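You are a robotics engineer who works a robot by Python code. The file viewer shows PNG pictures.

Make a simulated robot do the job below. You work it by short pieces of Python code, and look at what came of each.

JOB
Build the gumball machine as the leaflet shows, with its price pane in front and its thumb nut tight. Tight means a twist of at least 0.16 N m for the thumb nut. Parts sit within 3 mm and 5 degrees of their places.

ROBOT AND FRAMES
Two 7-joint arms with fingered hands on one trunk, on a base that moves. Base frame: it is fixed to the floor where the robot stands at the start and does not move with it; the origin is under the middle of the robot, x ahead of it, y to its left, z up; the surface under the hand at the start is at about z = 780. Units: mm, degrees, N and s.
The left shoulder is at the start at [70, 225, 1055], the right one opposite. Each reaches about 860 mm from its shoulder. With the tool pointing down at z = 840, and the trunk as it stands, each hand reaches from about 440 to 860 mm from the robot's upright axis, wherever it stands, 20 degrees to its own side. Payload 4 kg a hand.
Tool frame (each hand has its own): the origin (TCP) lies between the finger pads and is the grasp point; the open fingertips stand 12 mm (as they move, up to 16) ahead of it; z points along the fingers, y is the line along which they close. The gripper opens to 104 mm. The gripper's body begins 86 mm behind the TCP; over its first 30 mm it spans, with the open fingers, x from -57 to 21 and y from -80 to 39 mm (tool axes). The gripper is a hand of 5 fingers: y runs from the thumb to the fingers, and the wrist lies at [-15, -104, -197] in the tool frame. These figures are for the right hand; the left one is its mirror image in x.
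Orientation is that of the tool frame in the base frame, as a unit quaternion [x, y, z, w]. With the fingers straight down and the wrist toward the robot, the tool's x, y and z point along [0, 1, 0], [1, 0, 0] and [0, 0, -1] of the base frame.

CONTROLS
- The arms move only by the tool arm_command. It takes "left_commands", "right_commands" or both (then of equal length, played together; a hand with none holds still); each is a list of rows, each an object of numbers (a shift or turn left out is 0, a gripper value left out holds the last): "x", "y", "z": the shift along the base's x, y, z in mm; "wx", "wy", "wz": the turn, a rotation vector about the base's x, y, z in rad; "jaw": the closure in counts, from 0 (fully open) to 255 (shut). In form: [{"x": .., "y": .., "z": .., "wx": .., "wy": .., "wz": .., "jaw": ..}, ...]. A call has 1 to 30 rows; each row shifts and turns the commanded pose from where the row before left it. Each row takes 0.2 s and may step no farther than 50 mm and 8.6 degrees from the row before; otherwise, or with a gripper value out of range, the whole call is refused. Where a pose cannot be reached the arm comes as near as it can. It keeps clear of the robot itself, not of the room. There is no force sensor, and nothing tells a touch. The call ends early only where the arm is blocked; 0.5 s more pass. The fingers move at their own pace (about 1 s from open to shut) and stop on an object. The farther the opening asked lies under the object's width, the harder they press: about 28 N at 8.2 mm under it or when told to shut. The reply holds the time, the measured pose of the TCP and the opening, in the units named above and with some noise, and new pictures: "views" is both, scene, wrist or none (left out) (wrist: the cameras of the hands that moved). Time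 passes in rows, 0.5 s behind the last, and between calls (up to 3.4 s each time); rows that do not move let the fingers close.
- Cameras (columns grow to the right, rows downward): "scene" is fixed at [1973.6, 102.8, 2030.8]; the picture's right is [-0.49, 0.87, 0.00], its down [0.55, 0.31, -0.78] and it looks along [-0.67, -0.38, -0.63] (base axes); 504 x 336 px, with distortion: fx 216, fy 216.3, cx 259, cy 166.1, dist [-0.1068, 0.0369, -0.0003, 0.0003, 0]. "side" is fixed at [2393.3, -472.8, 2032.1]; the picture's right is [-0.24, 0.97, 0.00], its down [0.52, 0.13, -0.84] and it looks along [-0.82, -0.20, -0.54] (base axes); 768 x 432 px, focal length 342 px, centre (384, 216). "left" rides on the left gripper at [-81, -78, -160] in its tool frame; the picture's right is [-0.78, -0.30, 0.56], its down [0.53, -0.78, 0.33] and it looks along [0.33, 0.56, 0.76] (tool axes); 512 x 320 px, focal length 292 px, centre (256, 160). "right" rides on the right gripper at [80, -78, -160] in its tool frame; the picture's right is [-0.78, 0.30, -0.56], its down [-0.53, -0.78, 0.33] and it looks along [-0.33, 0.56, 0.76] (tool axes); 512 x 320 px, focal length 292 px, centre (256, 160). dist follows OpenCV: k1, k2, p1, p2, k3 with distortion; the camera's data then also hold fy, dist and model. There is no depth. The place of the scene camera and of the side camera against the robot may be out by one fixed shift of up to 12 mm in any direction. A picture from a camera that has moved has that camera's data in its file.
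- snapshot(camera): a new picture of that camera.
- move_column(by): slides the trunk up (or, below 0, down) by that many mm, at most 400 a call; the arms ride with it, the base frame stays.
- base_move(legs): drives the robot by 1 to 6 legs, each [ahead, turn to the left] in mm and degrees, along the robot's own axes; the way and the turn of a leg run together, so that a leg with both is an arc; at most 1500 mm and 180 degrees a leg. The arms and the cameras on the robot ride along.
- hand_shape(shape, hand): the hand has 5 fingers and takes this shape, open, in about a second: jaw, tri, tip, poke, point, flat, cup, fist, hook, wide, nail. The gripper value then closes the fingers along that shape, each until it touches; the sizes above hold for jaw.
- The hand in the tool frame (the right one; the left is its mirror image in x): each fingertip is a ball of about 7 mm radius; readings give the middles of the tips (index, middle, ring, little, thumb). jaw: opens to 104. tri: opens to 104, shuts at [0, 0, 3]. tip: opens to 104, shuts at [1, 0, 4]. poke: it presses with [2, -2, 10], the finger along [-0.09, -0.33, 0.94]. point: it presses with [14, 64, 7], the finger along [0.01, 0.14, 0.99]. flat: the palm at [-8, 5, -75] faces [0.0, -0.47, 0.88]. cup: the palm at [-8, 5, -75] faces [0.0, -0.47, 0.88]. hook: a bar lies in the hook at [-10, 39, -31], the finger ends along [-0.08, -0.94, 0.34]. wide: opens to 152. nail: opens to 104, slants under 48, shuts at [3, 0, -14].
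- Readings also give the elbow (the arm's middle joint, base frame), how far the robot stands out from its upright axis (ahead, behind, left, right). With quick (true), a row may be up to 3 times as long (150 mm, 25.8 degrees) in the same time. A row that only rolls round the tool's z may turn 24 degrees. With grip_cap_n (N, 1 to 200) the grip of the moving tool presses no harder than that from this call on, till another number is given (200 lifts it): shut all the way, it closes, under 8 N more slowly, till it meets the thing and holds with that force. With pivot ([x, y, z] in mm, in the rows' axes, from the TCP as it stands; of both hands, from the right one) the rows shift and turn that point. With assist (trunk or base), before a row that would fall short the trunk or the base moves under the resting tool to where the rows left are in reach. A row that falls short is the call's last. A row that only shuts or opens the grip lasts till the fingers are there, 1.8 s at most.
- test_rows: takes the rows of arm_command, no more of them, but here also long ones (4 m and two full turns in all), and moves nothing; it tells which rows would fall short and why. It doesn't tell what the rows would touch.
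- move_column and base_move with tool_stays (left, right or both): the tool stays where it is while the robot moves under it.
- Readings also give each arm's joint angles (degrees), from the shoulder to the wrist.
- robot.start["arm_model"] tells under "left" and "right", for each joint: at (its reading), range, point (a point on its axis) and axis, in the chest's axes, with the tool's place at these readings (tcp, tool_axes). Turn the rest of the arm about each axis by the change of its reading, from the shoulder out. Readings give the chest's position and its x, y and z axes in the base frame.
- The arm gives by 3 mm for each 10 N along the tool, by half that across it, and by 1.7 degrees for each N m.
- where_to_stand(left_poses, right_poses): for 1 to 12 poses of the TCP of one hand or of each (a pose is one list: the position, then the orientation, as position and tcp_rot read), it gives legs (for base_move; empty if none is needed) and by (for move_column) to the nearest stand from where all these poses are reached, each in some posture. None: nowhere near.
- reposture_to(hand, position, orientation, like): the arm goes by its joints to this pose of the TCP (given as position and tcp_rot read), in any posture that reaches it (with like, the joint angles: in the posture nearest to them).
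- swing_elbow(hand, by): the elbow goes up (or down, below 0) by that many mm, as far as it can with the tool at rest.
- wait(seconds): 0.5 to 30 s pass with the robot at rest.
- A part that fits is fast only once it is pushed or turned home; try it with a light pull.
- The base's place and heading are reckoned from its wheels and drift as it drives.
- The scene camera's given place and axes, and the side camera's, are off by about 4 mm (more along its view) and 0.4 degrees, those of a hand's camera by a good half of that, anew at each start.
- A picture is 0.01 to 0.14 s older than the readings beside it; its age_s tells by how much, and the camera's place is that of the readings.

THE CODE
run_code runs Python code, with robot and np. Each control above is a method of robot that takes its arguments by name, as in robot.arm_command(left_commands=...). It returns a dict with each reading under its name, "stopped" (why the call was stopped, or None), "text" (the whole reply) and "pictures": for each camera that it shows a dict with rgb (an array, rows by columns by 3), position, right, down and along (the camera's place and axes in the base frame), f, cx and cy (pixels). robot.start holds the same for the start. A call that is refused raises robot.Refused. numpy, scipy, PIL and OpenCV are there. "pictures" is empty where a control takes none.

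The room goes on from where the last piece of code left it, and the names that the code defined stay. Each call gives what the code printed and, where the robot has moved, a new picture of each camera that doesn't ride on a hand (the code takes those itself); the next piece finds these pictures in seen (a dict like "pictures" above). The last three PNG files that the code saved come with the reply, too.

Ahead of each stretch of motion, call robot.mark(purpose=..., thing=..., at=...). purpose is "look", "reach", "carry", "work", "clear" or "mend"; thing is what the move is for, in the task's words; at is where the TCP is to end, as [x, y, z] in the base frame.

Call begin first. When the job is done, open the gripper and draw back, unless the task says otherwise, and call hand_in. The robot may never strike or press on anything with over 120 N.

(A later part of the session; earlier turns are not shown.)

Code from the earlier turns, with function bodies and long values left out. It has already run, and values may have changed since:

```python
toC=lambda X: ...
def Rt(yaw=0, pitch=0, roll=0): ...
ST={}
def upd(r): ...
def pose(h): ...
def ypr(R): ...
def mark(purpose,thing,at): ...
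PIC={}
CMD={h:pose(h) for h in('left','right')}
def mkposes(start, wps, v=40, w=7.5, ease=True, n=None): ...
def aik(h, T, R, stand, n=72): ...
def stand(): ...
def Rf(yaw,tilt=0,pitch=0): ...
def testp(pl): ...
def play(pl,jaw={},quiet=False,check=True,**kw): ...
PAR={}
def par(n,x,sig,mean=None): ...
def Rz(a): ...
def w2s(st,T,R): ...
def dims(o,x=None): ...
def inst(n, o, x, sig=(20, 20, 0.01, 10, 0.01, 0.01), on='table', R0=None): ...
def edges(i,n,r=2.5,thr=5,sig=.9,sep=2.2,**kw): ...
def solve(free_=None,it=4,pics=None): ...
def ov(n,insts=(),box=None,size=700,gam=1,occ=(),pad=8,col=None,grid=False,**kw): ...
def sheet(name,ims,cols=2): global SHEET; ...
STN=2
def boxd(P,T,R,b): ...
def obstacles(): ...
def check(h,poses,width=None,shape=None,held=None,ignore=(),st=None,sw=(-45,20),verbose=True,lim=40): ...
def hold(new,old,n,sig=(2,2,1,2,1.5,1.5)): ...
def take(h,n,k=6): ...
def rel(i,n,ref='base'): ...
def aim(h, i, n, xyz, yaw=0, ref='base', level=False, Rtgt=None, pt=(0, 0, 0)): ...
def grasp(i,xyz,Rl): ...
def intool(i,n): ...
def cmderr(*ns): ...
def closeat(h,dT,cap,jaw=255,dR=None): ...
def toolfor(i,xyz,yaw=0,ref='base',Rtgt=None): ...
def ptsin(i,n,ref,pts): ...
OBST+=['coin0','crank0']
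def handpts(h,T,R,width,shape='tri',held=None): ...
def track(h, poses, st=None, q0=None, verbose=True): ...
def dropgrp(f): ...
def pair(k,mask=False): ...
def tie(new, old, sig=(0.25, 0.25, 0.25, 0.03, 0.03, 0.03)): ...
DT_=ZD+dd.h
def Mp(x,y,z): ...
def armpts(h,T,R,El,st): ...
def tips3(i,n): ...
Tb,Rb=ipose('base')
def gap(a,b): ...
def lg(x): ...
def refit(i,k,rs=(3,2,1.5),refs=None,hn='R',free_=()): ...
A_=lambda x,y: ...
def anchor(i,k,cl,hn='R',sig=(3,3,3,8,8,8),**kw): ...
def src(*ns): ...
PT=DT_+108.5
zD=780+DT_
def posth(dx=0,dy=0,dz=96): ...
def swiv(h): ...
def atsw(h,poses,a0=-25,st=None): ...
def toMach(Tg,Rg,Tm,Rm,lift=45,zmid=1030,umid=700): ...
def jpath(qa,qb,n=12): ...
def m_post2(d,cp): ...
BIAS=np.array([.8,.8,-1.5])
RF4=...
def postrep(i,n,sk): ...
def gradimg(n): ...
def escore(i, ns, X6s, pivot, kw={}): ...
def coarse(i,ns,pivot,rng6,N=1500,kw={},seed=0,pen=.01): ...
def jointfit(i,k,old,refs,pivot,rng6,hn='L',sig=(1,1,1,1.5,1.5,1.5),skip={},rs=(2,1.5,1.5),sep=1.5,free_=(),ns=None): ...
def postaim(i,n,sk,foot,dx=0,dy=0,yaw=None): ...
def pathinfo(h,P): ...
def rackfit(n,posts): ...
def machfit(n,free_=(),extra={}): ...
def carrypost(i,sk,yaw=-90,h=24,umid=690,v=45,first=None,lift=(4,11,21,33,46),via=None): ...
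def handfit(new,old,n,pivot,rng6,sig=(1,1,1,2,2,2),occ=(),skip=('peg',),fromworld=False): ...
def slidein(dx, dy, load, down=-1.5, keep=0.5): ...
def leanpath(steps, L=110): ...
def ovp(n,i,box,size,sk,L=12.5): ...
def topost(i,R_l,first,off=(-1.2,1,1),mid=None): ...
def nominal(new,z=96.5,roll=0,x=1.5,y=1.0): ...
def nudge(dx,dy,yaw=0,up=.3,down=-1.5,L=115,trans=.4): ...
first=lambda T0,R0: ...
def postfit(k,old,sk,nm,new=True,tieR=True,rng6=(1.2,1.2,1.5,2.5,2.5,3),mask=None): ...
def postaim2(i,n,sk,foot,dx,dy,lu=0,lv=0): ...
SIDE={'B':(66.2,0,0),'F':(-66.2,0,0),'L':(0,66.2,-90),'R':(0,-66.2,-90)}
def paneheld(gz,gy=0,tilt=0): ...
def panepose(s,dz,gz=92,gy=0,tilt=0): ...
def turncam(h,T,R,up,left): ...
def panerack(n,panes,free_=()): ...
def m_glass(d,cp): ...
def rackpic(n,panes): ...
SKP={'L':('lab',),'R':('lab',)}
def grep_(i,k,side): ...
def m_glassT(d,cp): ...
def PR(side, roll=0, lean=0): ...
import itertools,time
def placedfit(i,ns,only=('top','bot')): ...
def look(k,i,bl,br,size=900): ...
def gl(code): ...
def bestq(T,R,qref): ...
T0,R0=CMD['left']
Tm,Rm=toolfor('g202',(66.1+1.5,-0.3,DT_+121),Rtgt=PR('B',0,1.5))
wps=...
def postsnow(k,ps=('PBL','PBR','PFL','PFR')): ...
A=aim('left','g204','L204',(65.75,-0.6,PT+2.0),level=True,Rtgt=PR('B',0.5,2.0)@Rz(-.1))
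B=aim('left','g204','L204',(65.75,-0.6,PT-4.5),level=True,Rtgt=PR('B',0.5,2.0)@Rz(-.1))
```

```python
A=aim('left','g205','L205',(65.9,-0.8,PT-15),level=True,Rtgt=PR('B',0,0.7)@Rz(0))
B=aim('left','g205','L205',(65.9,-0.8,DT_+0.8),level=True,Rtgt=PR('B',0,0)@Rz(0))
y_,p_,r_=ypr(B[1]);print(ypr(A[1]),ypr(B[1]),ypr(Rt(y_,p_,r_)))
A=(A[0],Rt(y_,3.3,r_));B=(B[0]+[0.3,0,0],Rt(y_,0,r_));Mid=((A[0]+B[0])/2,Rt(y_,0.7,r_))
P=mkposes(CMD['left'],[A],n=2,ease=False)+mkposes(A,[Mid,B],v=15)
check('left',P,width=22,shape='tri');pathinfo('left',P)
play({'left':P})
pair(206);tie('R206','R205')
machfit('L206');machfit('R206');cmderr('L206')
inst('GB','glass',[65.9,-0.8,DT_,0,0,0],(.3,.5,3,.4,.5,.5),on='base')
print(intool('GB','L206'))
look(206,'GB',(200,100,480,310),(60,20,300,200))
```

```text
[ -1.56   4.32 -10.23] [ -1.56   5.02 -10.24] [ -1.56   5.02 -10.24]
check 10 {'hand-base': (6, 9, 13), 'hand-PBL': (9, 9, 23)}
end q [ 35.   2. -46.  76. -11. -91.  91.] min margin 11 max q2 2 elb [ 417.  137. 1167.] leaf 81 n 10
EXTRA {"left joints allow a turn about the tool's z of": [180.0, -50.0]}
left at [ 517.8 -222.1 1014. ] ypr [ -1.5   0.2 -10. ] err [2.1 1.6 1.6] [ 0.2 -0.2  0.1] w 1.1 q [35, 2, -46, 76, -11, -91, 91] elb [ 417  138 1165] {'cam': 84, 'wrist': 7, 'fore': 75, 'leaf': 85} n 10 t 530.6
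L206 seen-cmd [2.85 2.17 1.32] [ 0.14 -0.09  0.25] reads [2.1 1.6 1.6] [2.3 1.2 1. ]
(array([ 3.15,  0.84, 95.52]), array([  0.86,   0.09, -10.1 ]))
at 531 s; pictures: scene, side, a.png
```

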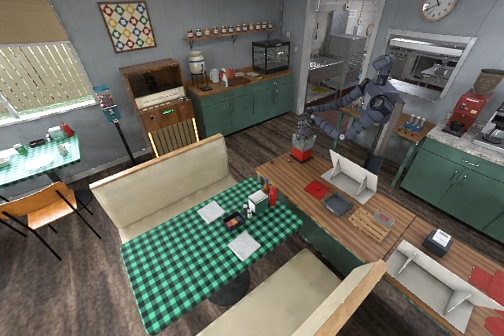

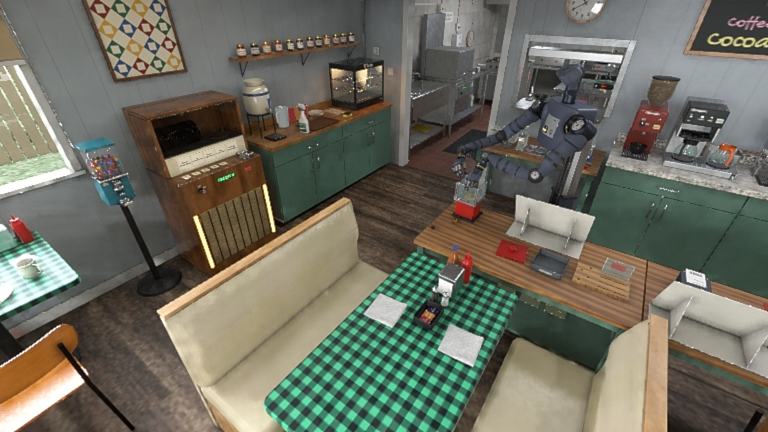

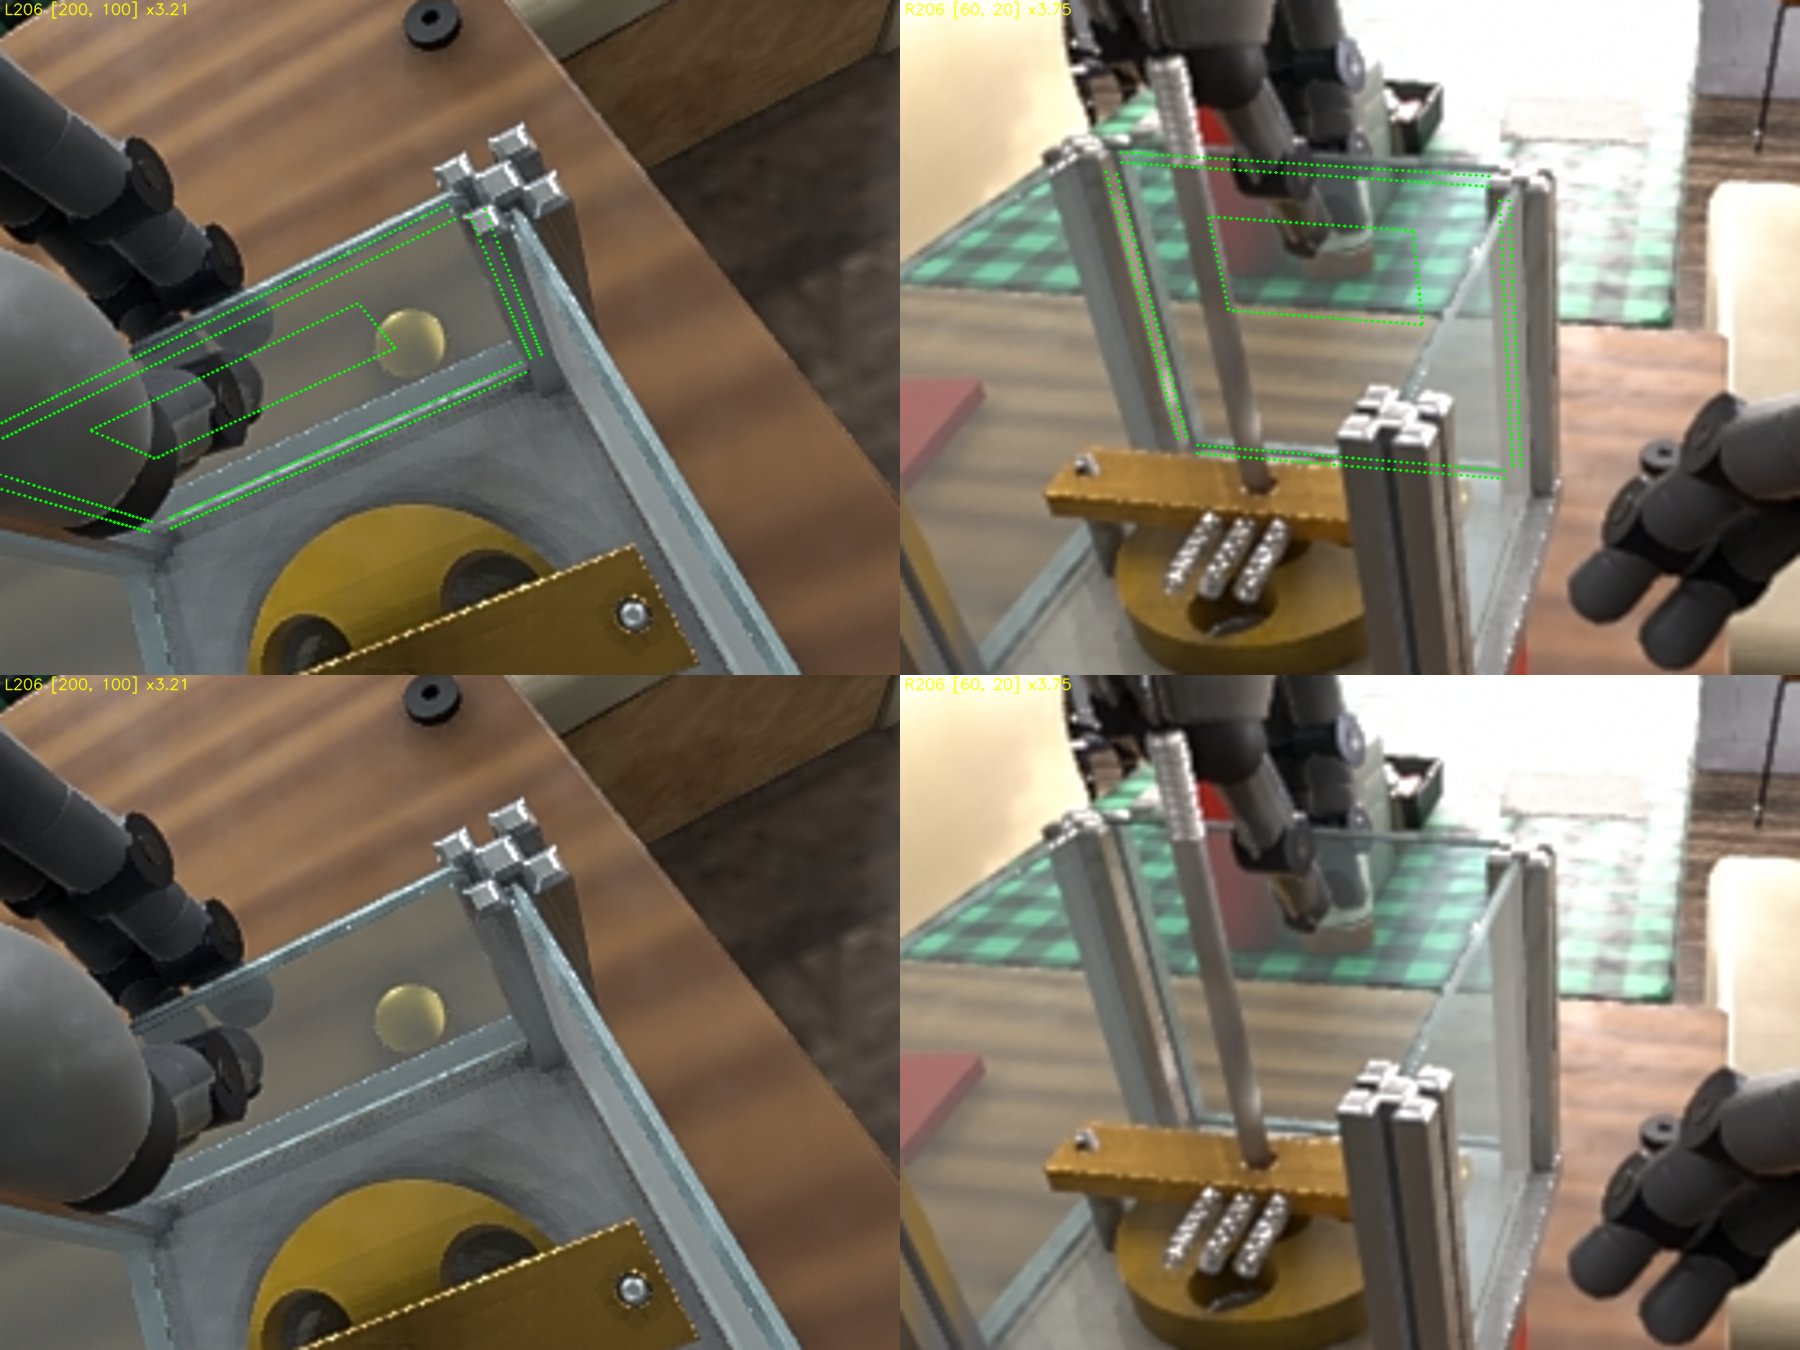

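```python
print({k:v for k,v in ST.items() if 'column' in k or 'trunk' in k or 'chest' in k})
x,y,yw=SIDE['F']
for tilt in (-10,-15,-20):
  for pit in (0,3):
    T,R=w2s(STN,Mp(x+9,y,zD+93+118),Rb@Rf(yw,tilt,pit))
    r,D=aik('left',T,R,stand(),72);Q_,mg,El=r
    ok=(mg>0)&(Q_[:,0]>0)&(Q_[:,2]<0)&(Q_[:,5]<0)
    print(tilt,pit,[(int(El[i][2]),int(mg[i])) for i in np.where(ok)[0]])
    if ok.any():
        i=np.where(ok)[0][mg[ok].argmax()];print('   best',Q_[i].round(),El[i].round())
```

```text
{'trunk travel left (down, up)': [-923.0, 17.0], 'chest position': [137.9, 151.6, 1427.4], 'chest axes': [[0.3404, -0.9403, -0.0001], [0.9403, 0.3404, 0.0], [0.0, -0.0001, 1.0]]}
-10 0 [(1157, 1), (1157, 4), (1159, 2), (1163, 0), (1275, 0), (1292, 2), (1309, 4), (1327, 6), (1346, 8), (1364, 11), (1383, 14), (1402, 17), (1420, 20), (1438, 23), (1455, 22), (1472, 20), (1488, 18), (1503, 16), (1517, 14), (1530, 12), (1542, 10), (1552, 7), (1561, 4), (1569, 1)]
   best [  93.    1. -112.   94.   61.  -91.  147.] [ 496.   36. 1438.]
-10 3 [(1155, 1), (1155, 3), (1157, 4), (1160, 1), (1165, 0), (1286, 0), (1303, 1), (1321, 3), (1339, 6), (1358, 8), (1376, 11), (1395, 14), (1413, 17), (1431, 20), (1449, 21), (1465, 19), (1481, 17), (1497, 15), (1511, 13), (1524, 11), (1536, 9), (1547, 6), (1556, 3), (1564, 1)]
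   best [  95.   -2. -116.   93.   62.  -91.  149.] [ 485.   28. 1449.]
-15 0 [(1149, 0), (1148, 3), (1148, 6), (1150, 5), (1154, 3), (1159, 2), (1166, 1), (1175, 0), (1238, 0), (1254, 1), (1270, 2), (1288, 4), (1306, 6), (1325, 8), (1344, 10), (1363, 13), (1382, 16), (1401, 19), (1420, 21), (1439, 19), (1456, 17), (1474, 15), (1490, 14), (1505, 12), (1520, 11), (1533, 10), (1545, 9), (1556, 8), (1565, 5), (1573, 2)]
   best [  90.    4. -110.   98.   54.  -93.  150.] [ 509.   47. 1421.]
-15 3 [(1147, 0), (1146, 3), (1146, 5), (1148, 7), (1151, 4), (1156, 3), (1163, 1), (1171, 0), (1265, 0), (1282, 2), (1300, 4), (1319, 5), (1337, 8), (1356, 10), (1375, 13), (1394, 15), (1413, 18), (1432, 19), (1450, 17), (1467, 15), (1483, 13), (1499, 12), (1513, 10), (1527, 9), (1539, 8), (1550, 7), (1559, 4), (1567, 1)]
   best [  92.    1. -113.   97.   55.  -93.  152.] [ 498.   38. 1432.]
-20 0 [(1140, 2), (1139, 5), (1139, 8), (1142, 9), (1146, 7), (1151, 5), (1158, 4), (1167, 3), (1177, 2), (1189, 2), (1202, 2), (1216, 2), (1232, 3), (1248, 3), (1266, 5), (1284, 6), (1302, 8), (1321, 10), (1341, 12), (1360, 15), (1380, 17), (1399, 19), (1419, 16), (1438, 14), (1456, 12), (1473, 9), (1490, 7), (1506, 5), (1521, 4), (1534, 2), (1546, 1)]
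   best [  86.    7. -107.  101.   47.  -94.  153.] [ 519.   59. 1400.]
-20 3 [(1139, 2), (1137, 5), (1137, 8), (1139, 10), (1143, 8), (1148, 6), (1155, 4), (1164, 3), (1174, 2), (1185, 1), (1198, 1), (1212, 1), (1227, 1), (1243, 2), (1260, 3), (1278, 4), (1296, 6), (1315, 7), (1334, 10), (1354, 12), (1373, 14), (1393, 17), (1412, 16), (1431, 14), (1449, 11), (1466, 9), (1483, 7), (1499, 5), (1514, 3), (1527, 2), (1540, 0)]
   best [  85.    5. -107.  101.   44.  -98.  152.] [ 514.   55. 1393.]
at 531 s; pictures: none, as the robot has not moved
```

```python
T0,R0=CMD['left'];Ts_=T0+[0,0,-2.0]
Tg,Rg=grasp('pane0',np.array([0,0,94.5])+BIAS,Rf(0,-10));Tg=Tg-np.array([3.2,0.3,-.8]);print(Tg,ypr(Rg))
up=mkposes((Ts_,R0),[(T0+[1,0,30],R0)],n=2,ease=False)
res=[]
for (dx,dy,ya),(u1,v1,z1,yb) in itertools.product(((70,130,-15),(70,130,-30)),((650,170,1110,-25),(670,170,1110,-15),(670,180,1110,-35))):
    wps=[(T0+[12,8,70],Rf(-5,-10)),(T0+[dx,dy,100],Rf(ya,-8)),((u1,v1,z1),Rf(yb,-6)),((640,480,1030),Rf(yb/3,-8)),(Tg+[3,-15,62],Rg),(Tg+[0,0,30],Rg)]
    P=mkposes(up[-1],wps,v=48)+mkposes((Tg+[0,0,30],Rg),[(Tg,Rg)],n=2,ease=False);o=track('left',up+P,verbose=False);L=obstacles()['leaf'][0]
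    res.append((round(max(x[0][1] for x in o)),round(min(x[1] for x in o)),min(int((boxd(armpts('left',*p,x[2],stand())[:,:3],*L)-50).min()) for x,p in zip(o,up+P)),len(P),dx,dy,ya,u1,v1,z1,yb,o[-1][0].round().tolist()))
for r_ in sorted(res): print(r_)
for tilt in (-10,-15):
    T,R=w2s(STN,Mp(-66.2,0,zD+94),Rb@Rf(0,tilt,0));check('left',[(T,R)],width=22,shape='tri',lim=60);print(gap(handpts('left',T,R,22),handpts('right',*pose('right'),40)))
    T,R=w2s(STN,Mp(-66.2,0,zD+94+118),Rb@Rf(0,tilt,0));print(gap(handpts('left',T,R,22),handpts('right',*pose('right'),40)))
```

```text
[589.68 669.07 878.04] [ -0.05  -0.19 -10.32]
(55, 15, 77, 25, 70, 130, -15, 670, 170, 1110, -15, [-39.0, 24.0, 71.0, 52.0, 88.0, -51.0, -57.0])
(60, 15, 77, 25, 70, 130, -15, 670, 180, 1110, -35, [-40.0, 24.0, 70.0, 52.0, 90.0, -50.0, -57.0])
(60, 15, 78, 25, 70, 130, -15, 650, 170, 1110, -25, [-39.0, 24.0, 71.0, 52.0, 88.0, -51.0, -57.0])
(65, 14, 82, 25, 70, 130, -30, 650, 170, 1110, -25, [-39.0, 24.0, 71.0, 52.0, 88.0, -51.0, -57.0])
(67, 15, 82, 25, 70, 130, -30, 670, 180, 1110, -35, [-39.0, 24.0, 71.0, 52.0, 88.0, -51.0, -57.0])
(69, 15, 82, 25, 70, 130, -30, 670, 170, 1110, -15, [-39.0, 24.0, 71.0, 52.0, 88.0, -51.0, -57.0])
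check 1 {'hand-base': (15, 0, 18), 'hand-barM': (55, 0, 19), 'hand-PFR': (43, 0, 16), 'hand-PFL': (9, 0, 23)}
84.3701862760673
140.3598835487593
check 1 {'hand-base': (15, 0, 18), 'hand-barM': (55, 0, 19), 'hand-PFR': (42, 0, 16), 'hand-PFL': (4, 0, 23)}
93.76688455783933
140.68529695673845
at 531 s; pictures: none, as the robot has not moved
```

```python
wps=[(T0+[12,8,70],Rf(-5,-10)),(T0+[70,130,100],Rf(-13,-8)),((670,170,1110),Rf(-15,-6)),((640,480,1030),Rf(-5,-8)),(Tg+[3,-15,62],Rg),(Tg+[0,0,30],Rg)]
P=mkposes(up[-1],wps,v=48)+mkposes((Tg+[0,0,30],Rg),[(Tg,Rg)],n=2,ease=False)
pathinfo('left',up+P);check('left',up+P,width=24,shape='tri',ignore=('pane0',))
closeat('left',np.array([0,0,-2.0]),16,jaw=200)
mark('clear','plain pane',T0+[12,8,70])
play({'left':up+P[:2]},quiet=True)
mark('reach','price pane',Tg)
play({'left':P[2:]})
pair(207);tie('R207','R206');machfit('R207');panerack('L207',['pane0'])
print(intool('pane0','L207'));tips3('pane0','L207')
sheet('a.png',[ov('L207',['pane0'],box=(160,100,460,320),size=900),ov('R207',['GB','GR','GL'],box=(0,30,280,235),size=900)],cols=2)
```

```text
end q [-39.  24.  71.  52.  88. -51. -57.] min margin 14 max q2 58 elb [ 278.  525. 1195.] leaf 77 n 27
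check 27 {'hand-base': (8, 0, 13), 'hand-PBL': (22, 0, 23)}
left w 21.1 [[-8.5, 17.7, 4.1], [8.6, 18.0, 4.9], [25.6, -5.7, -56.5], [37.0, -8.3, -62.8], [-0.3, -19.4, 3.0]] t 532.2 None
EXTRA {"left joints allow a turn about the tool's z of": [240.0, -40.0]}
EXTRA {"left joints allow a turn about the tool's z of": [20.0, -150.0]}
left at [591.8 670.7 877.7] ypr [ -0.1  -0.  -10.1] err [ 2.1  1.7 -0.3] [ 0.2 -0.2 -0.1] w 21.2 q [-39, 24, 71, 51, 88, -51, -58] elb [ 278  524 1195] {'cam': 807, 'wrist': 882, 'fore': 714, 'leaf': 134} n 23 t 539.8
('pane0', 'L207', 'e') 157 med|r| 0.37 ; ('rack', 'L207', 'e') 580 med|r| 0.10 ; 
L207 seen-cmd [2.21 2.5  1.19] [ 0.24  0.15 -0.07] reads [ 2.1  1.7 -0.3] [1.7 2.1 0.7]
(array([-0.2 ,  2.99, 94.99]), array([-0.07, -0.15, -9.76]))
tips in part [[17.5, -6.1, 92.3], [17.8, 10.6, 88.7], [-19.6, 2.2, 92.1]]
at 540 s; pictures: scene, side, a.png
```

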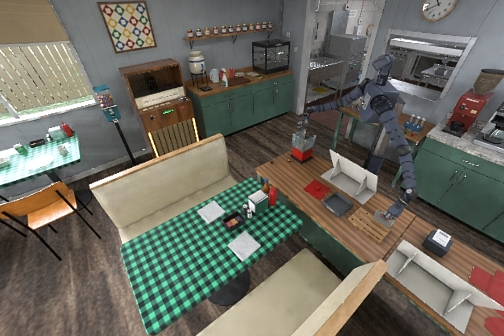

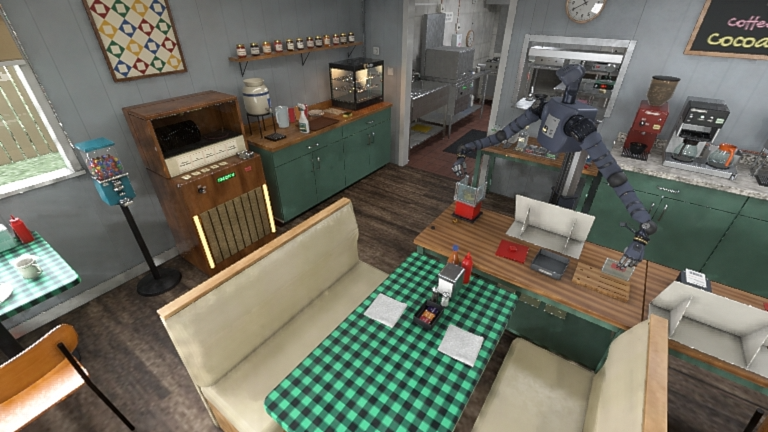

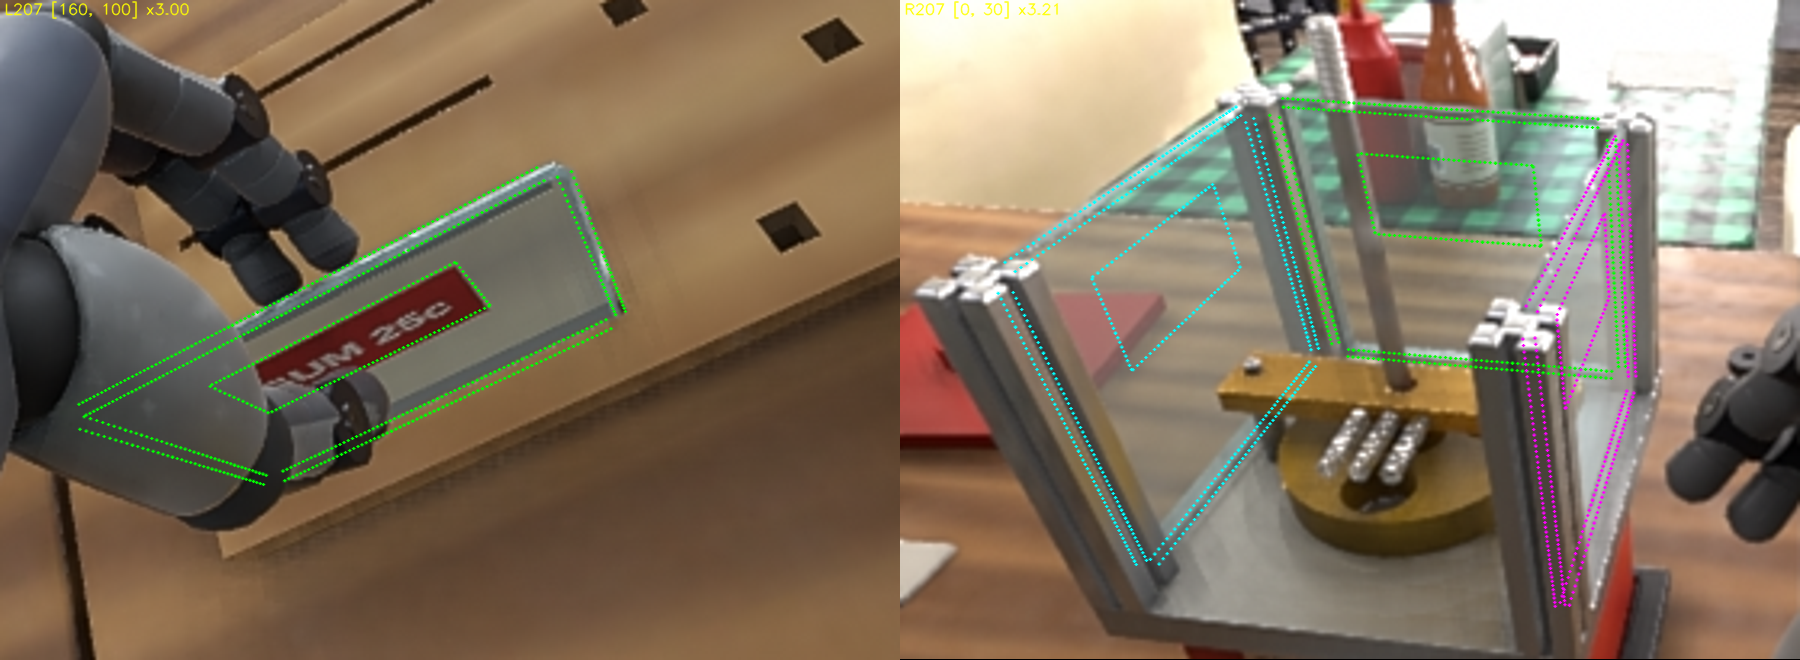

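```python
closeat('left',np.array([1.0,-2.0,-1.0]),16)
take('left','L208');rackpic('L208',[]);hold('g0_0','pane0','L208',(1,1,1,2,2,2));print(intool('pane0','L208'))
OBST.remove('pane0')
T0,R0=CMD['left']
mark('carry','price pane',panepose('F',0,94)[0])
play({'left':mkposes(CMD['left'],[(T0+[0,0,24],R0)],n=3,ease=False)})
take('left','L209');rackpic('L209',[])
handfit('g209','g0_0','L209',(0,0,91),(1.5,2,2,3,6,4),skip=())
sheet('a.png',[ov('L209',['g209'],box=(160,100,460,320),size=800),ov('L209',[],box=(160,100,460,320),size=800)],cols=2)
```

```text
left w 0.0 [[-8.5, 7.2, 3.6], [9.6, 7.1, 3.6], [24.2, -6.6, -57.5], [36.2, -8.0, -64.4], [-0.2, -6.2, 2.8]] t 541.2 None
L208 seen-cmd [1.69 2.23 0.06] [ 0.24 -0.08 -0.06] reads [ 1.7  1.8 -0.4] [3.  2.1 1.1]
(array([ 0.29,  0.73, 92.86]), array([-0.06,  0.08, -9.76]))
EXTRA {"left joints allow a turn about the tool's z of": [30.0, -160.0]}
left at [592.3 668.1 902.1] ypr [  0.1  -0.  -10.1] err [1.7 1.1 1.1] [ 0.2 -0.2  0.2] w 0.0 q [-42, 23, 71, 59, 87, -51, -51] elb [ 260  530 1203] {'cam': 804, 'wrist': 879, 'fore': 725, 'leaf': 146} n 3 t 542.3
L209 seen-cmd [1.76 0.7  0.86] [ 0.23 -0.11 -0.02] reads [1.7 1.1 1.1] [2.1 1.4 1.4]
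coarse [-0.31  0.24  1.43  2.02  3.23  0.45] gain 1.60
('g209', 'L209', 'e') 350 med|r| 0.14 ; 
TCP in part [ 1.35  0.36 90.73] [ -0.71   3.22 -11.79]
tips in part [[8.3, -9.1, 88.9], [7.7, 7.1, 85.7], [-4.7, -0.3, 87.7]]
at 542 s; pictures: scene, side, a.png
```

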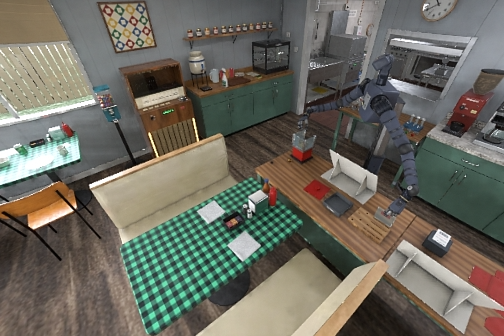

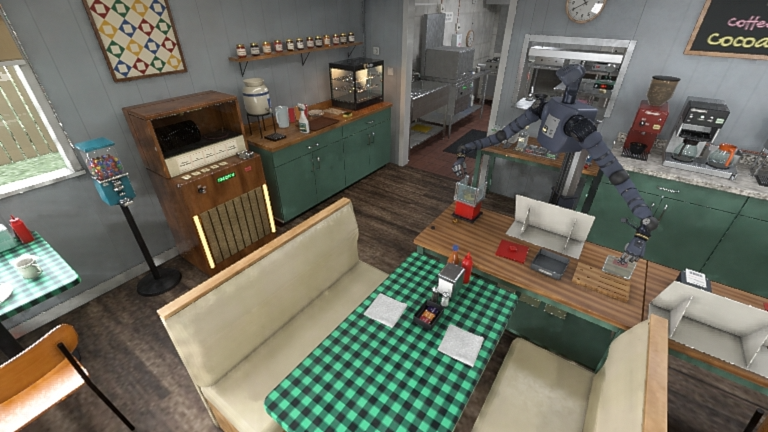

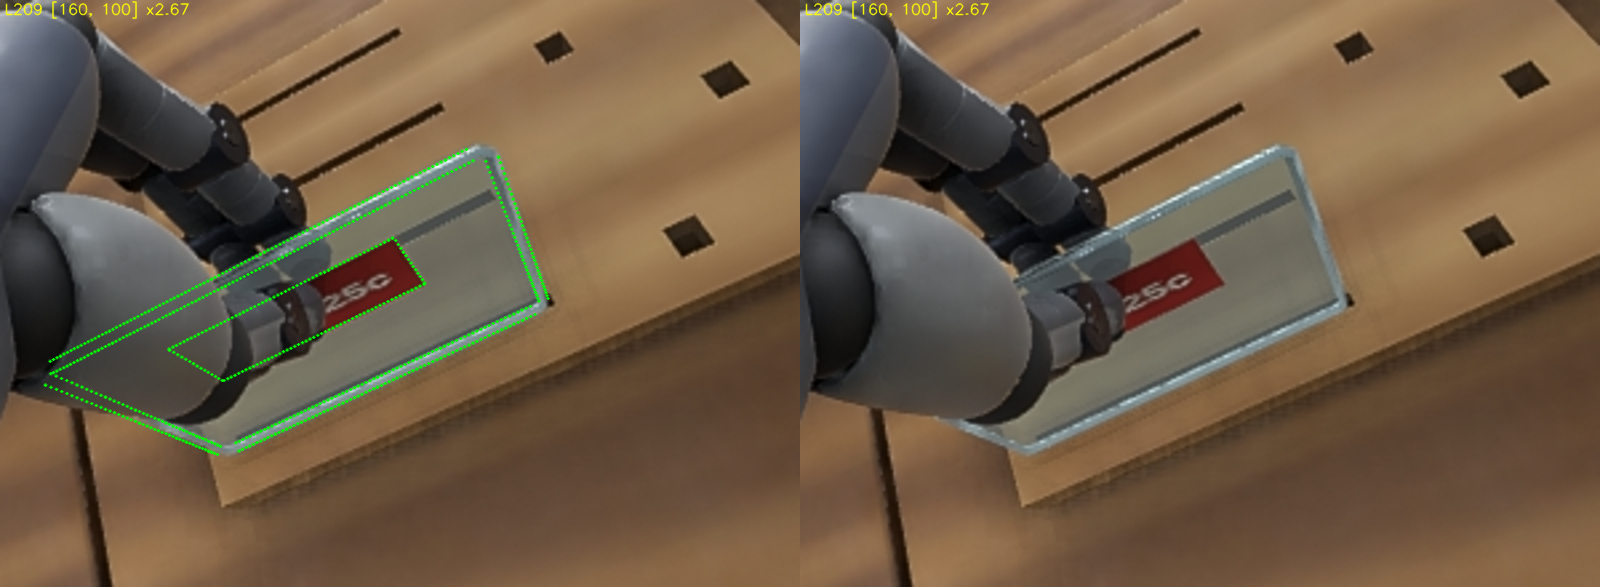

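```python
gz=93
Tm,Rm=toolfor('g209',(-66.7,-0.4,DT_+121),Rtgt=PR('F',0,2.0));print(Tm,ypr(Rm))
for W in ((np.array([520,-30,1150.]),Rf(-35,-6)),(np.array([480,-70,1145.]),Rf(-35,-8)),(np.array([560,10,1145.]),Rf(-35,-6))):
    wps=[(T0+[3,-10,70],R0),((650,480,1030),Rf(-15,-8)),((660,190,1120),Rf(-38,-4)),W]
    P=mkposes(CMD['left'],wps,v=45)
    o=pathinfo('left',P);print([int(x[1]) for x in o])
    check('left',P,width=3,shape='tri',held=paneheld(gz,0,-12))
    r,D=aik('left',*W,stand(),72);Q_,mg,El=r
    ok=(mg>0)&(Q_[:,0]>0)&(Q_[:,2]<10)&(Q_[:,5]<0)
    print([(int(El[i][2]),int(mg[i])) for i in np.where(ok)[0]])
    for ez in (1340,1400):
        i=np.where(ok)[0][np.abs(El[ok][:,2]-ez).argmin()]
        P2=mkposes(W,[(Tm+[8,40,10],Rf(-10,-11,1)),(Tm,Rm)],v=35)+[(Tm+[0,0,-z],Rm) for z in (30,60,90,120)]
        o2=track('left',P2,q0=Q_[i],verbose=False);print(ez,Q_[i].round(),[(int(x[2][2]),int(x[1])) for x in o2],o2[-1][0].round())
    check('left',P2[:-4],width=3,shape='tri',held=paneheld(gz,0,-12))
```

```text
[ 387.41 -216.66 1129.8 ] [ -2.87   1.22 -11.81]
end q [  20.   29.  -25.  132.   15. -104.   51.] min margin 11 max q2 46 elb [ 478.  307. 1160.] leaf 57 n 20
[21, 17, 15, 15, 16, 16, 16, 18, 21, 23, 20, 18, 18, 18, 16, 14, 13, 12, 11, 11]
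check 20 {'held-rack': (27, 0, '')}
[(1108, 9), (1108, 8), (1110, 8), (1114, 8), (1121, 8), (1129, 8), (1139, 9), (1151, 10), (1165, 11), (1180, 12), (1197, 12), (1215, 12), (1235, 12), (1255, 12), (1277, 12), (1299, 12), (1322, 12), (1346, 12), (1369, 12), (1393, 12), (1417, 12), (1440, 12), (1463, 12), (1485, 12), (1506, 11), (1527, 6), (1546, 2), (1128, 2), (1120, 6), (1114, 10), (1110, 9)]
1340 [ 65.  56. -80. 132.  36. -84.  91.] [(1333, 12), (1319, 13), (1332, 14), (1364, 14), (1387, 15), (1391, 14), (1392, 14), (1391, 15), (1377, 17), (1362, 20), (1347, 23), (1332, 22)] [  75.   -1. -114.   84.   43.  -89.  148.]
1400 [ 81.  56. -98. 132.  38. -78.  98.] [(1390, 12), (1384, 13), (1379, 15), (1374, 15), (1387, 15), (1391, 14), (1392, 14), (1391, 15), (1377, 17), (1362, 20), (1347, 23), (1332, 22)] [  75.   -1. -114.   84.   43.  -89.  148.]
check 8 {'held-PFL': (8, 7, ''), 'held-PFR': (7, 7, '')}
end q [  24.   24.  -34.  129.   10. -105.   57.] min margin 10 max q2 47 elb [ 471.  270. 1155.] leaf 52 n 21
[21, 17, 15, 16, 16, 17, 17, 17, 20, 22, 20, 18, 18, 18, 16, 15, 13, 13, 13, 11, 10]
check 21 {'held-rack': (28, 0, '')}
[(1110, 11), (1108, 10), (1109, 9), (1112, 9), (1116, 8), (1123, 8), (1132, 8), (1142, 9), (1154, 10), (1168, 11), (1184, 12), (1201, 13), (1219, 14), (1238, 14), (1259, 14), (1280, 14), (1303, 14), (1325, 14), (1348, 14), (1372, 14), (1395, 14), (1418, 14), (1441, 14), (1464, 14), (1485, 14), (1506, 14), (1526, 11), (1545, 7), (1563, 3), (1126, 1), (1119, 6), (1113, 10)]
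1340 [ 71.  47. -88. 129.  35. -86. 100.] [(1341, 15), (1328, 17), (1352, 15), (1375, 14), (1389, 14), (1391, 14), (1391, 15), (1377, 17), (1362, 20), (1347, 23), (1332, 22)] [  75.   -1. -114.   84.   43.  -89.  148.]
1400 [  83.   46. -102.  129.   38.  -81.  107.] [(1388, 15), (1383, 17), (1370, 17), (1375, 14), (1389, 14), (1391, 14), (1391, 15), (1377, 17), (1362, 20), (1347, 23), (1332, 22)] [  75.   -1. -114.   84.   43.  -89.  148.]
check 7 {'held-PFL': (8, 6, ''), 'held-PFR': (7, 6, '')}
end q [ 13.  35. -14. 132.  21. -98.  45.] min margin 12 max q2 48 elb [ 475.  355. 1164.] leaf 63 n 19
[21, 17, 15, 15, 16, 16, 16, 18, 20, 23, 20, 19, 18, 18, 16, 14, 13, 12, 12]
check 19 {'held-rack': (27, 0, '')}
[(1106, 10), (1108, 10), (1112, 10), (1118, 11), (1126, 12), (1136, 12), (1147, 12), (1161, 12), (1176, 12), (1192, 12), (1210, 12), (1230, 12), (1250, 12), (1271, 12), (1293, 12), (1316, 12), (1339, 12), (1363, 12), (1387, 12), (1410, 12), (1433, 12), (1456, 12), (1479, 12), (1500, 4), (1108, 10), (1106, 10)]
1340 [ 52.  66. -66. 132.  36. -78.  81.] [(1332, 11), (1309, 9), (1286, 10), (1291, 12), (1306, 9), (1377, 14), (1392, 15), (1398, 15), (1392, 14), (1391, 15), (1377, 17), (1362, 20), (1347, 23), (1332, 22)] [  75.   -1. -114.   84.   43.  -89.  148.]
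1400 [  85.   67. -104.  132.   38.  -69.   93.] [(1408, 11), (1403, 9), (1398, 10), (1393, 12), (1389, 16), (1386, 16), (1392, 15), (1398, 15), (1392, 14), (1391, 15), (1377, 17), (1362, 20), (1347, 23), (1332, 22)] [  75.   -1. -114.   84.   43.  -89.  148.]
check 10 {'held-PFL': (8, 9, ''), 'held-PFR': (7, 9, '')}
at 542 s; pictures: none, as the robot has not moved
```

```python
W=(np.array([525,-75,1146.]),Rf(-33,-7))
wps=[(T0+[3,-10,70],R0),((660,480,1030),Rf(-15,-8)),((675,190,1120),Rf(-40,-4)),W]
P=mkposes(CMD['left'],wps,v=45)
o=pathinfo('left',P);print([int(x[1]) for x in o]);check('left',P,width=3,shape='tri',held=paneheld(gz,0,-12))
play({'left':P})
ez=toC(ST['left_elbow'])[2]
r=upd(robot.swing_elbow(hand='left',by=float(1400-ez)));print(r['stopped'],ST['left_joint angles'],toC(ST['left_elbow']),pose('left')[0],ypr(pose('left')[1]),ST['time_s'])
P2=mkposes(CMD['left'],[((445,-105,1146),Rf(-20,-9)),(Tm+[8,45,11],Rf(-8,-11,1)),(Tm,Rm)],v=35)
pathinfo('left',P2);check('left',P2,width=3,shape='tri',held=paneheld(gz,0,-12));print(testp({'left':P2}));print(r['text'][:400])
```

```text
end q [  28.   28.  -32.  124.   15. -102.   57.] min margin 13 max q2 48 elb [ 494.  273. 1172.] leaf 65 n 21
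[21, 17, 15, 16, 16, 17, 17, 18, 20, 24, 23, 22, 22, 21, 20, 19, 18, 17, 17, 14, 13]
check 21 {'held-rack': (28, 0, ''), 'held-PBL': (36, 20, '')}
EXTRA {"left joints allow a turn about the tool's z of": [240.0, -20.0]}
left at [ 524.7  -72.4 1146.2] ypr [-33.    0.1  -7.3] err [-0.3  2.6  0.2] [-0.3  0.  -0. ] w 0.0 q [26, 27, -31, 124, 14, -102, 56] elb [ 486  270 1169] {'cam': 246, 'wrist': 214, 'fore': 288, 'leaf': 73} n 21 t 547.1
None [84.4, 49.0, -101.0, 124.2, 39.8, -77.1, 102.1] [ 614.99  277.59 1401.6 ] [ 524.2   -74.02 1146.5 ] [-33.01   0.08  -7.  ] 549.2
end q [  85.    3. -104.   96.   51. -100.  144.] min margin 14 max q2 46 elb [ 506.   46. 1392.] leaf 245 n 8
check 8 {'held-PFL': (8, 7, ''), 'held-PFR': (7, 7, '')}
True
time_s: 549.2
left_position: [458.3, -265.0, 1146.5]
left_tcp_rot: [0.952, 0.3, -0.058, 0.019]
left_gripper_width: 0.0
left_shape: tri
left_fingertips: [[-9.3, 5.1, 4.2], [7.6, 6.5, 4.3], [24.3, -3.6, -65.7], [36.6, -6.2, -71.1], [0.5, -5.7, 1.7]]
left_joint angles: [84.4, 49.0, -101.0, 124.2, 39.8, -77.1, 102.1]
left_elbow: [674.2, 27.0, 1401.6]
right_position: [182.9, -428.4, 996.8]
right_tcp_ro
at 549 s; pictures: scene, side
```

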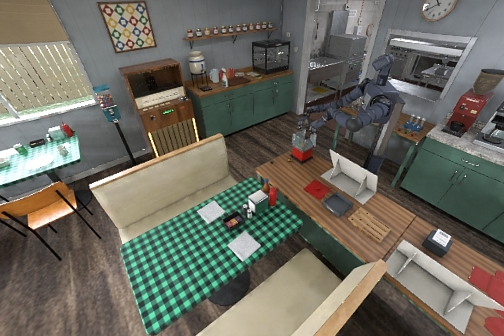

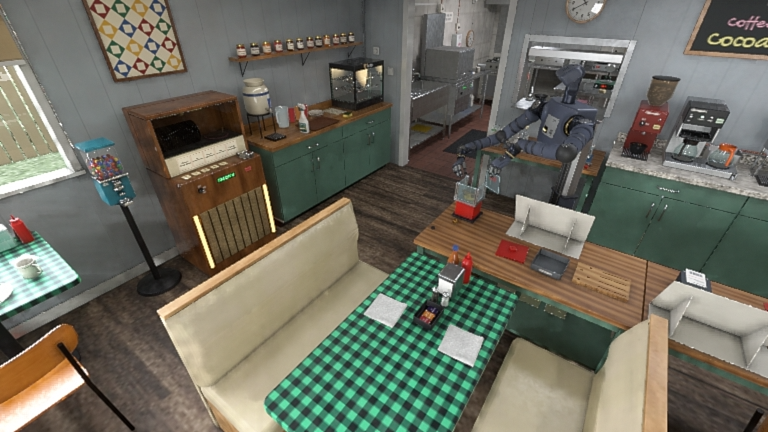

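```python
play({'left':P2})
pair(210);tie('R210','R207')
SK0={'L':(),'R':()}
jointfit('g210',210,'g209',RF4,(0,0,90),(1.5,2,3,3,5,4),skip=SK0,sep=1.2)
grep_('g210',210,'F');print(PIC['L210']['tips'])
postsnow(210,('PFL','PFR'))
look(210,'g210',(210,140,430,305),(0,0,240,180))
```

```text
EXTRA {"left joints allow a turn about the tool's z of": [270.0, -50.0]}
left at [ 390.1 -217.  1130.3] ypr [ -3.1   1.2 -11.6] err [ 2.7 -0.3  0.5] [ 0.2  0.  -0.2] w 0.0 q [76, 5, -95, 95, 42, -106, 137] elb [ 506   57 1348] {'cam': 243, 'wrist': 139, 'fore': 229, 'leaf': 250} n 8 t 551.3
coarse [ 1.51 -0.12 -2.63 -1.06  1.22 -0.85] gain 1.34
('deckM', 'L210', 'e') 91 med|r| 0.38 ; ('deckM', 'R210', 'e') 176 med|r| 0.20 ; ('g210', 'L210', 'e') 330 med|r| 0.27 ; ('g210', 'R210', 'e') 487 med|r| 0.50 ; 
L210 seen-cmd [ 3.65 -0.   -0.76] [ 0.29  0.03 -0.05] reads [ 2.7 -0.3  0.5] [ 3.4 -0.4  0.2]
corners BL,BR,TL,TR (machine frame, z above post tops): [[-62.85, 59.79, 8.15], [-64.87, -63.78, 10.2], [-56.55, 61.47, 115.96], [-58.56, -62.1, 118.0]]
rel [-63.86  -2.   255.72] [-0.99  3.33 -0.95] TCP in part [-0.14  0.64 93.37] [  0.15   4.51 -10.59]
[[-9.3, 5.1, 4.2], [7.7, 6.0, 2.0], [24.3, -3.6, -65.7], [36.6, -6.2, -71.1], [-1.2, -6.4, 3.5]]
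PFL [-66.66  64.92 247.06] [-0.53 -0.11  0.26]
PFR [-67.16 -66.42 247.03] [-2.67  0.    0.14]
at 551 s; pictures: scene, side, a.png
```

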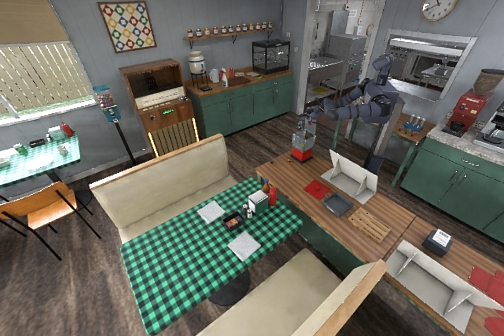

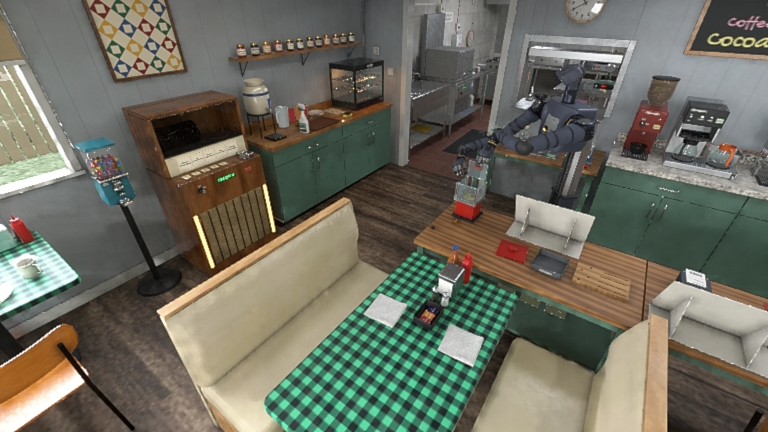

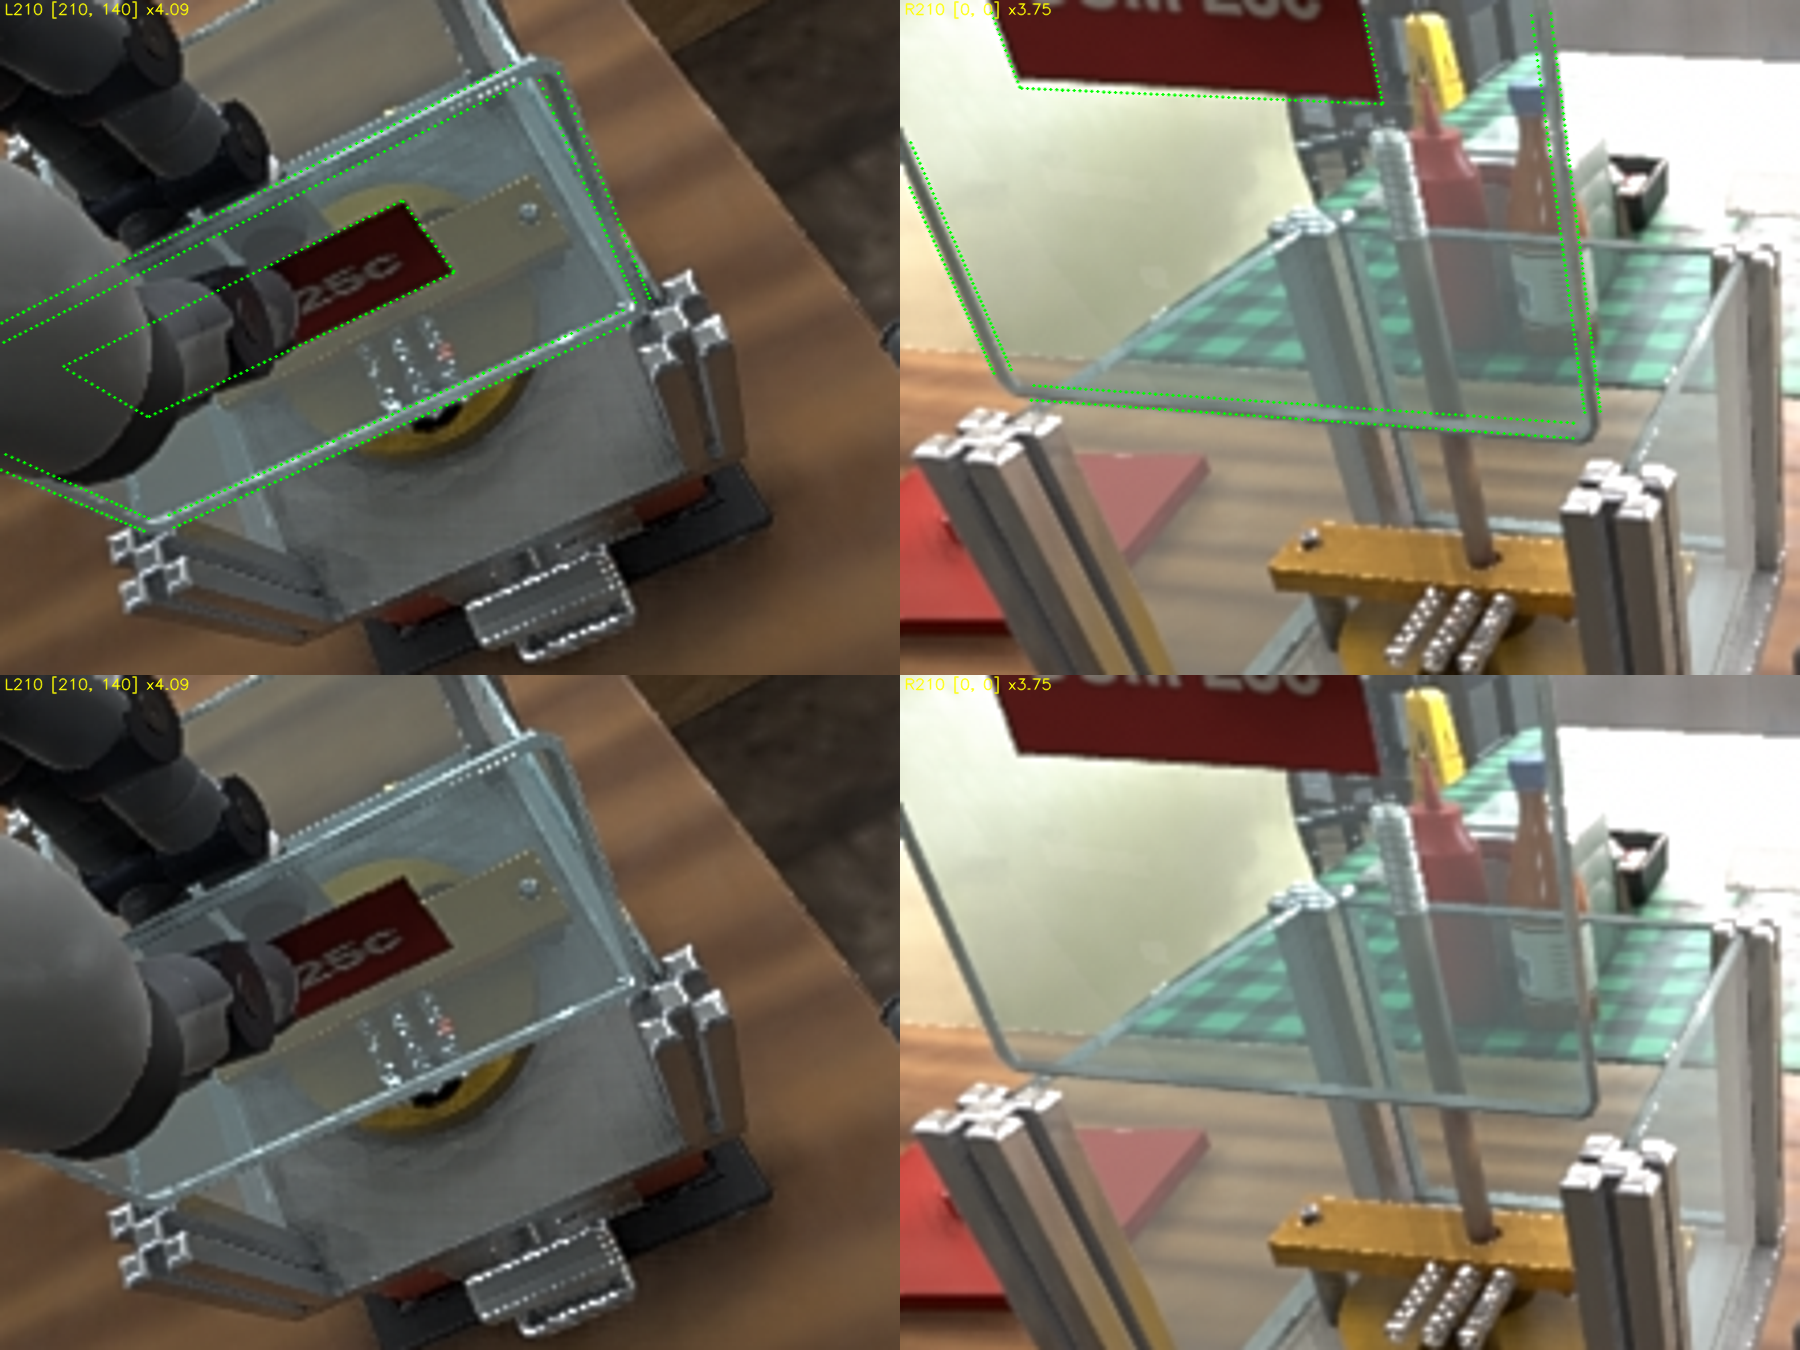

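```python
jointfit('g210',210,'g210',RF4,(0,0,90),(1,1,1,1.5,1.5,1.5),skip=SKP,sep=1.2);grep_('g210',210,'F')
A=aim('left','g210','L210',(-66.8,-0.7,PT+2.8),level=True,Rtgt=PR('F',0.4,2.5)@Rz(-.1));print(A[0]-CMD['left'][0],ypr(A[1]))
play({'left':mkposes(CMD['left'],[A],n=2)})
pair(211);tie('R211','R210')
jointfit('g211',211,'g210',RF4,(0,0,90),(1,1.5,1.5,2,3,3),skip=SKP,sep=1.2)
grep_('g211',211,'F');print(PIC['L211']['tips'])
look(211,'g211',(210,140,430,305),(0,0,240,180))
```

```text
coarse [ 0.44  0.19 -0.51  0.28 -0.13  0.46] gain 1.02
('deckM', 'L210', 'e') 89 med|r| 0.35 ; ('deckM', 'R210', 'e') 176 med|r| 0.20 ; ('g210', 'L210', 'e') 260 med|r| 0.30 ; ('g210', 'R210', 'e') 404 med|r| 0.50 ; 
L210 seen-cmd [ 3.78  0.15 -0.89] [ 0.3   0.03 -0.06] reads [ 2.7 -0.3  0.5] [ 3.4 -0.4  0.2]
corners BL,BR,TL,TR (machine frame, z above post tops): [[-62.72, 60.22, 7.85], [-64.24, -63.36, 9.29], [-56.54, 61.4, 115.67], [-58.07, -62.18, 117.11]]
rel [-63.48  -1.57 255.11] [-0.74  3.27 -0.67] TCP in part [-0.31  0.8  93.81] [ -0.08   4.44 -10.84]
[-4.64 -0.69 -5.75] [ -2.3    1.99 -10.75]
EXTRA {"left joints allow a turn about the tool's z of": [260.0, -50.0]}
left at [ 384.1 -218.2 1125.8] ypr [ -2.4   1.9 -10.6] err [ 1.3 -0.8  1.8] [ 0.1  0.1 -0.1] w 0.0 q [76, 3, -96, 94, 42, -107, 137] elb [ 497   51 1350] {'cam': 244, 'wrist': 139, 'fore': 228, 'leaf': 252} n 2 t 552.1
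coarse [-0.74 -0.37 -0.36  0.58 -1.02  0.07] gain 1.05
('deckM', 'L211', 'e') 143 med|r| 0.20 ; ('deckM', 'R211', 'e') 178 med|r| 0.23 ; ('g211', 'L211', 'e') 251 med|r| 0.17 ; ('g211', 'R211', 'e') 426 med|r| 0.46 ; 
L211 seen-cmd [2.73 0.22 0.36] [ 0.1   0.01 -0.07] reads [ 1.3 -0.8  1.8] [2.  0.3 0.2]
corners BL,BR,TL,TR (machine frame, z above post tops): [[-67.56, 60.96, 4.73], [-67.83, -62.63, 3.25], [-63.65, 59.67, 112.65], [-63.92, -63.93, 111.18]]
rel [-67.7   -0.83 250.53] [-0.1   2.08  0.68] TCP in part [ 0.23  1.38 93.81] [ -0.06   4.05 -11.33]
[[-9.3, 5.1, 4.2], [7.7, 6.0, 2.0], [24.3, -3.6, -65.7], [36.6, -6.2, -71.1], [-1.2, -6.4, 3.5]]
at 552 s; pictures: scene, side, a.png
```

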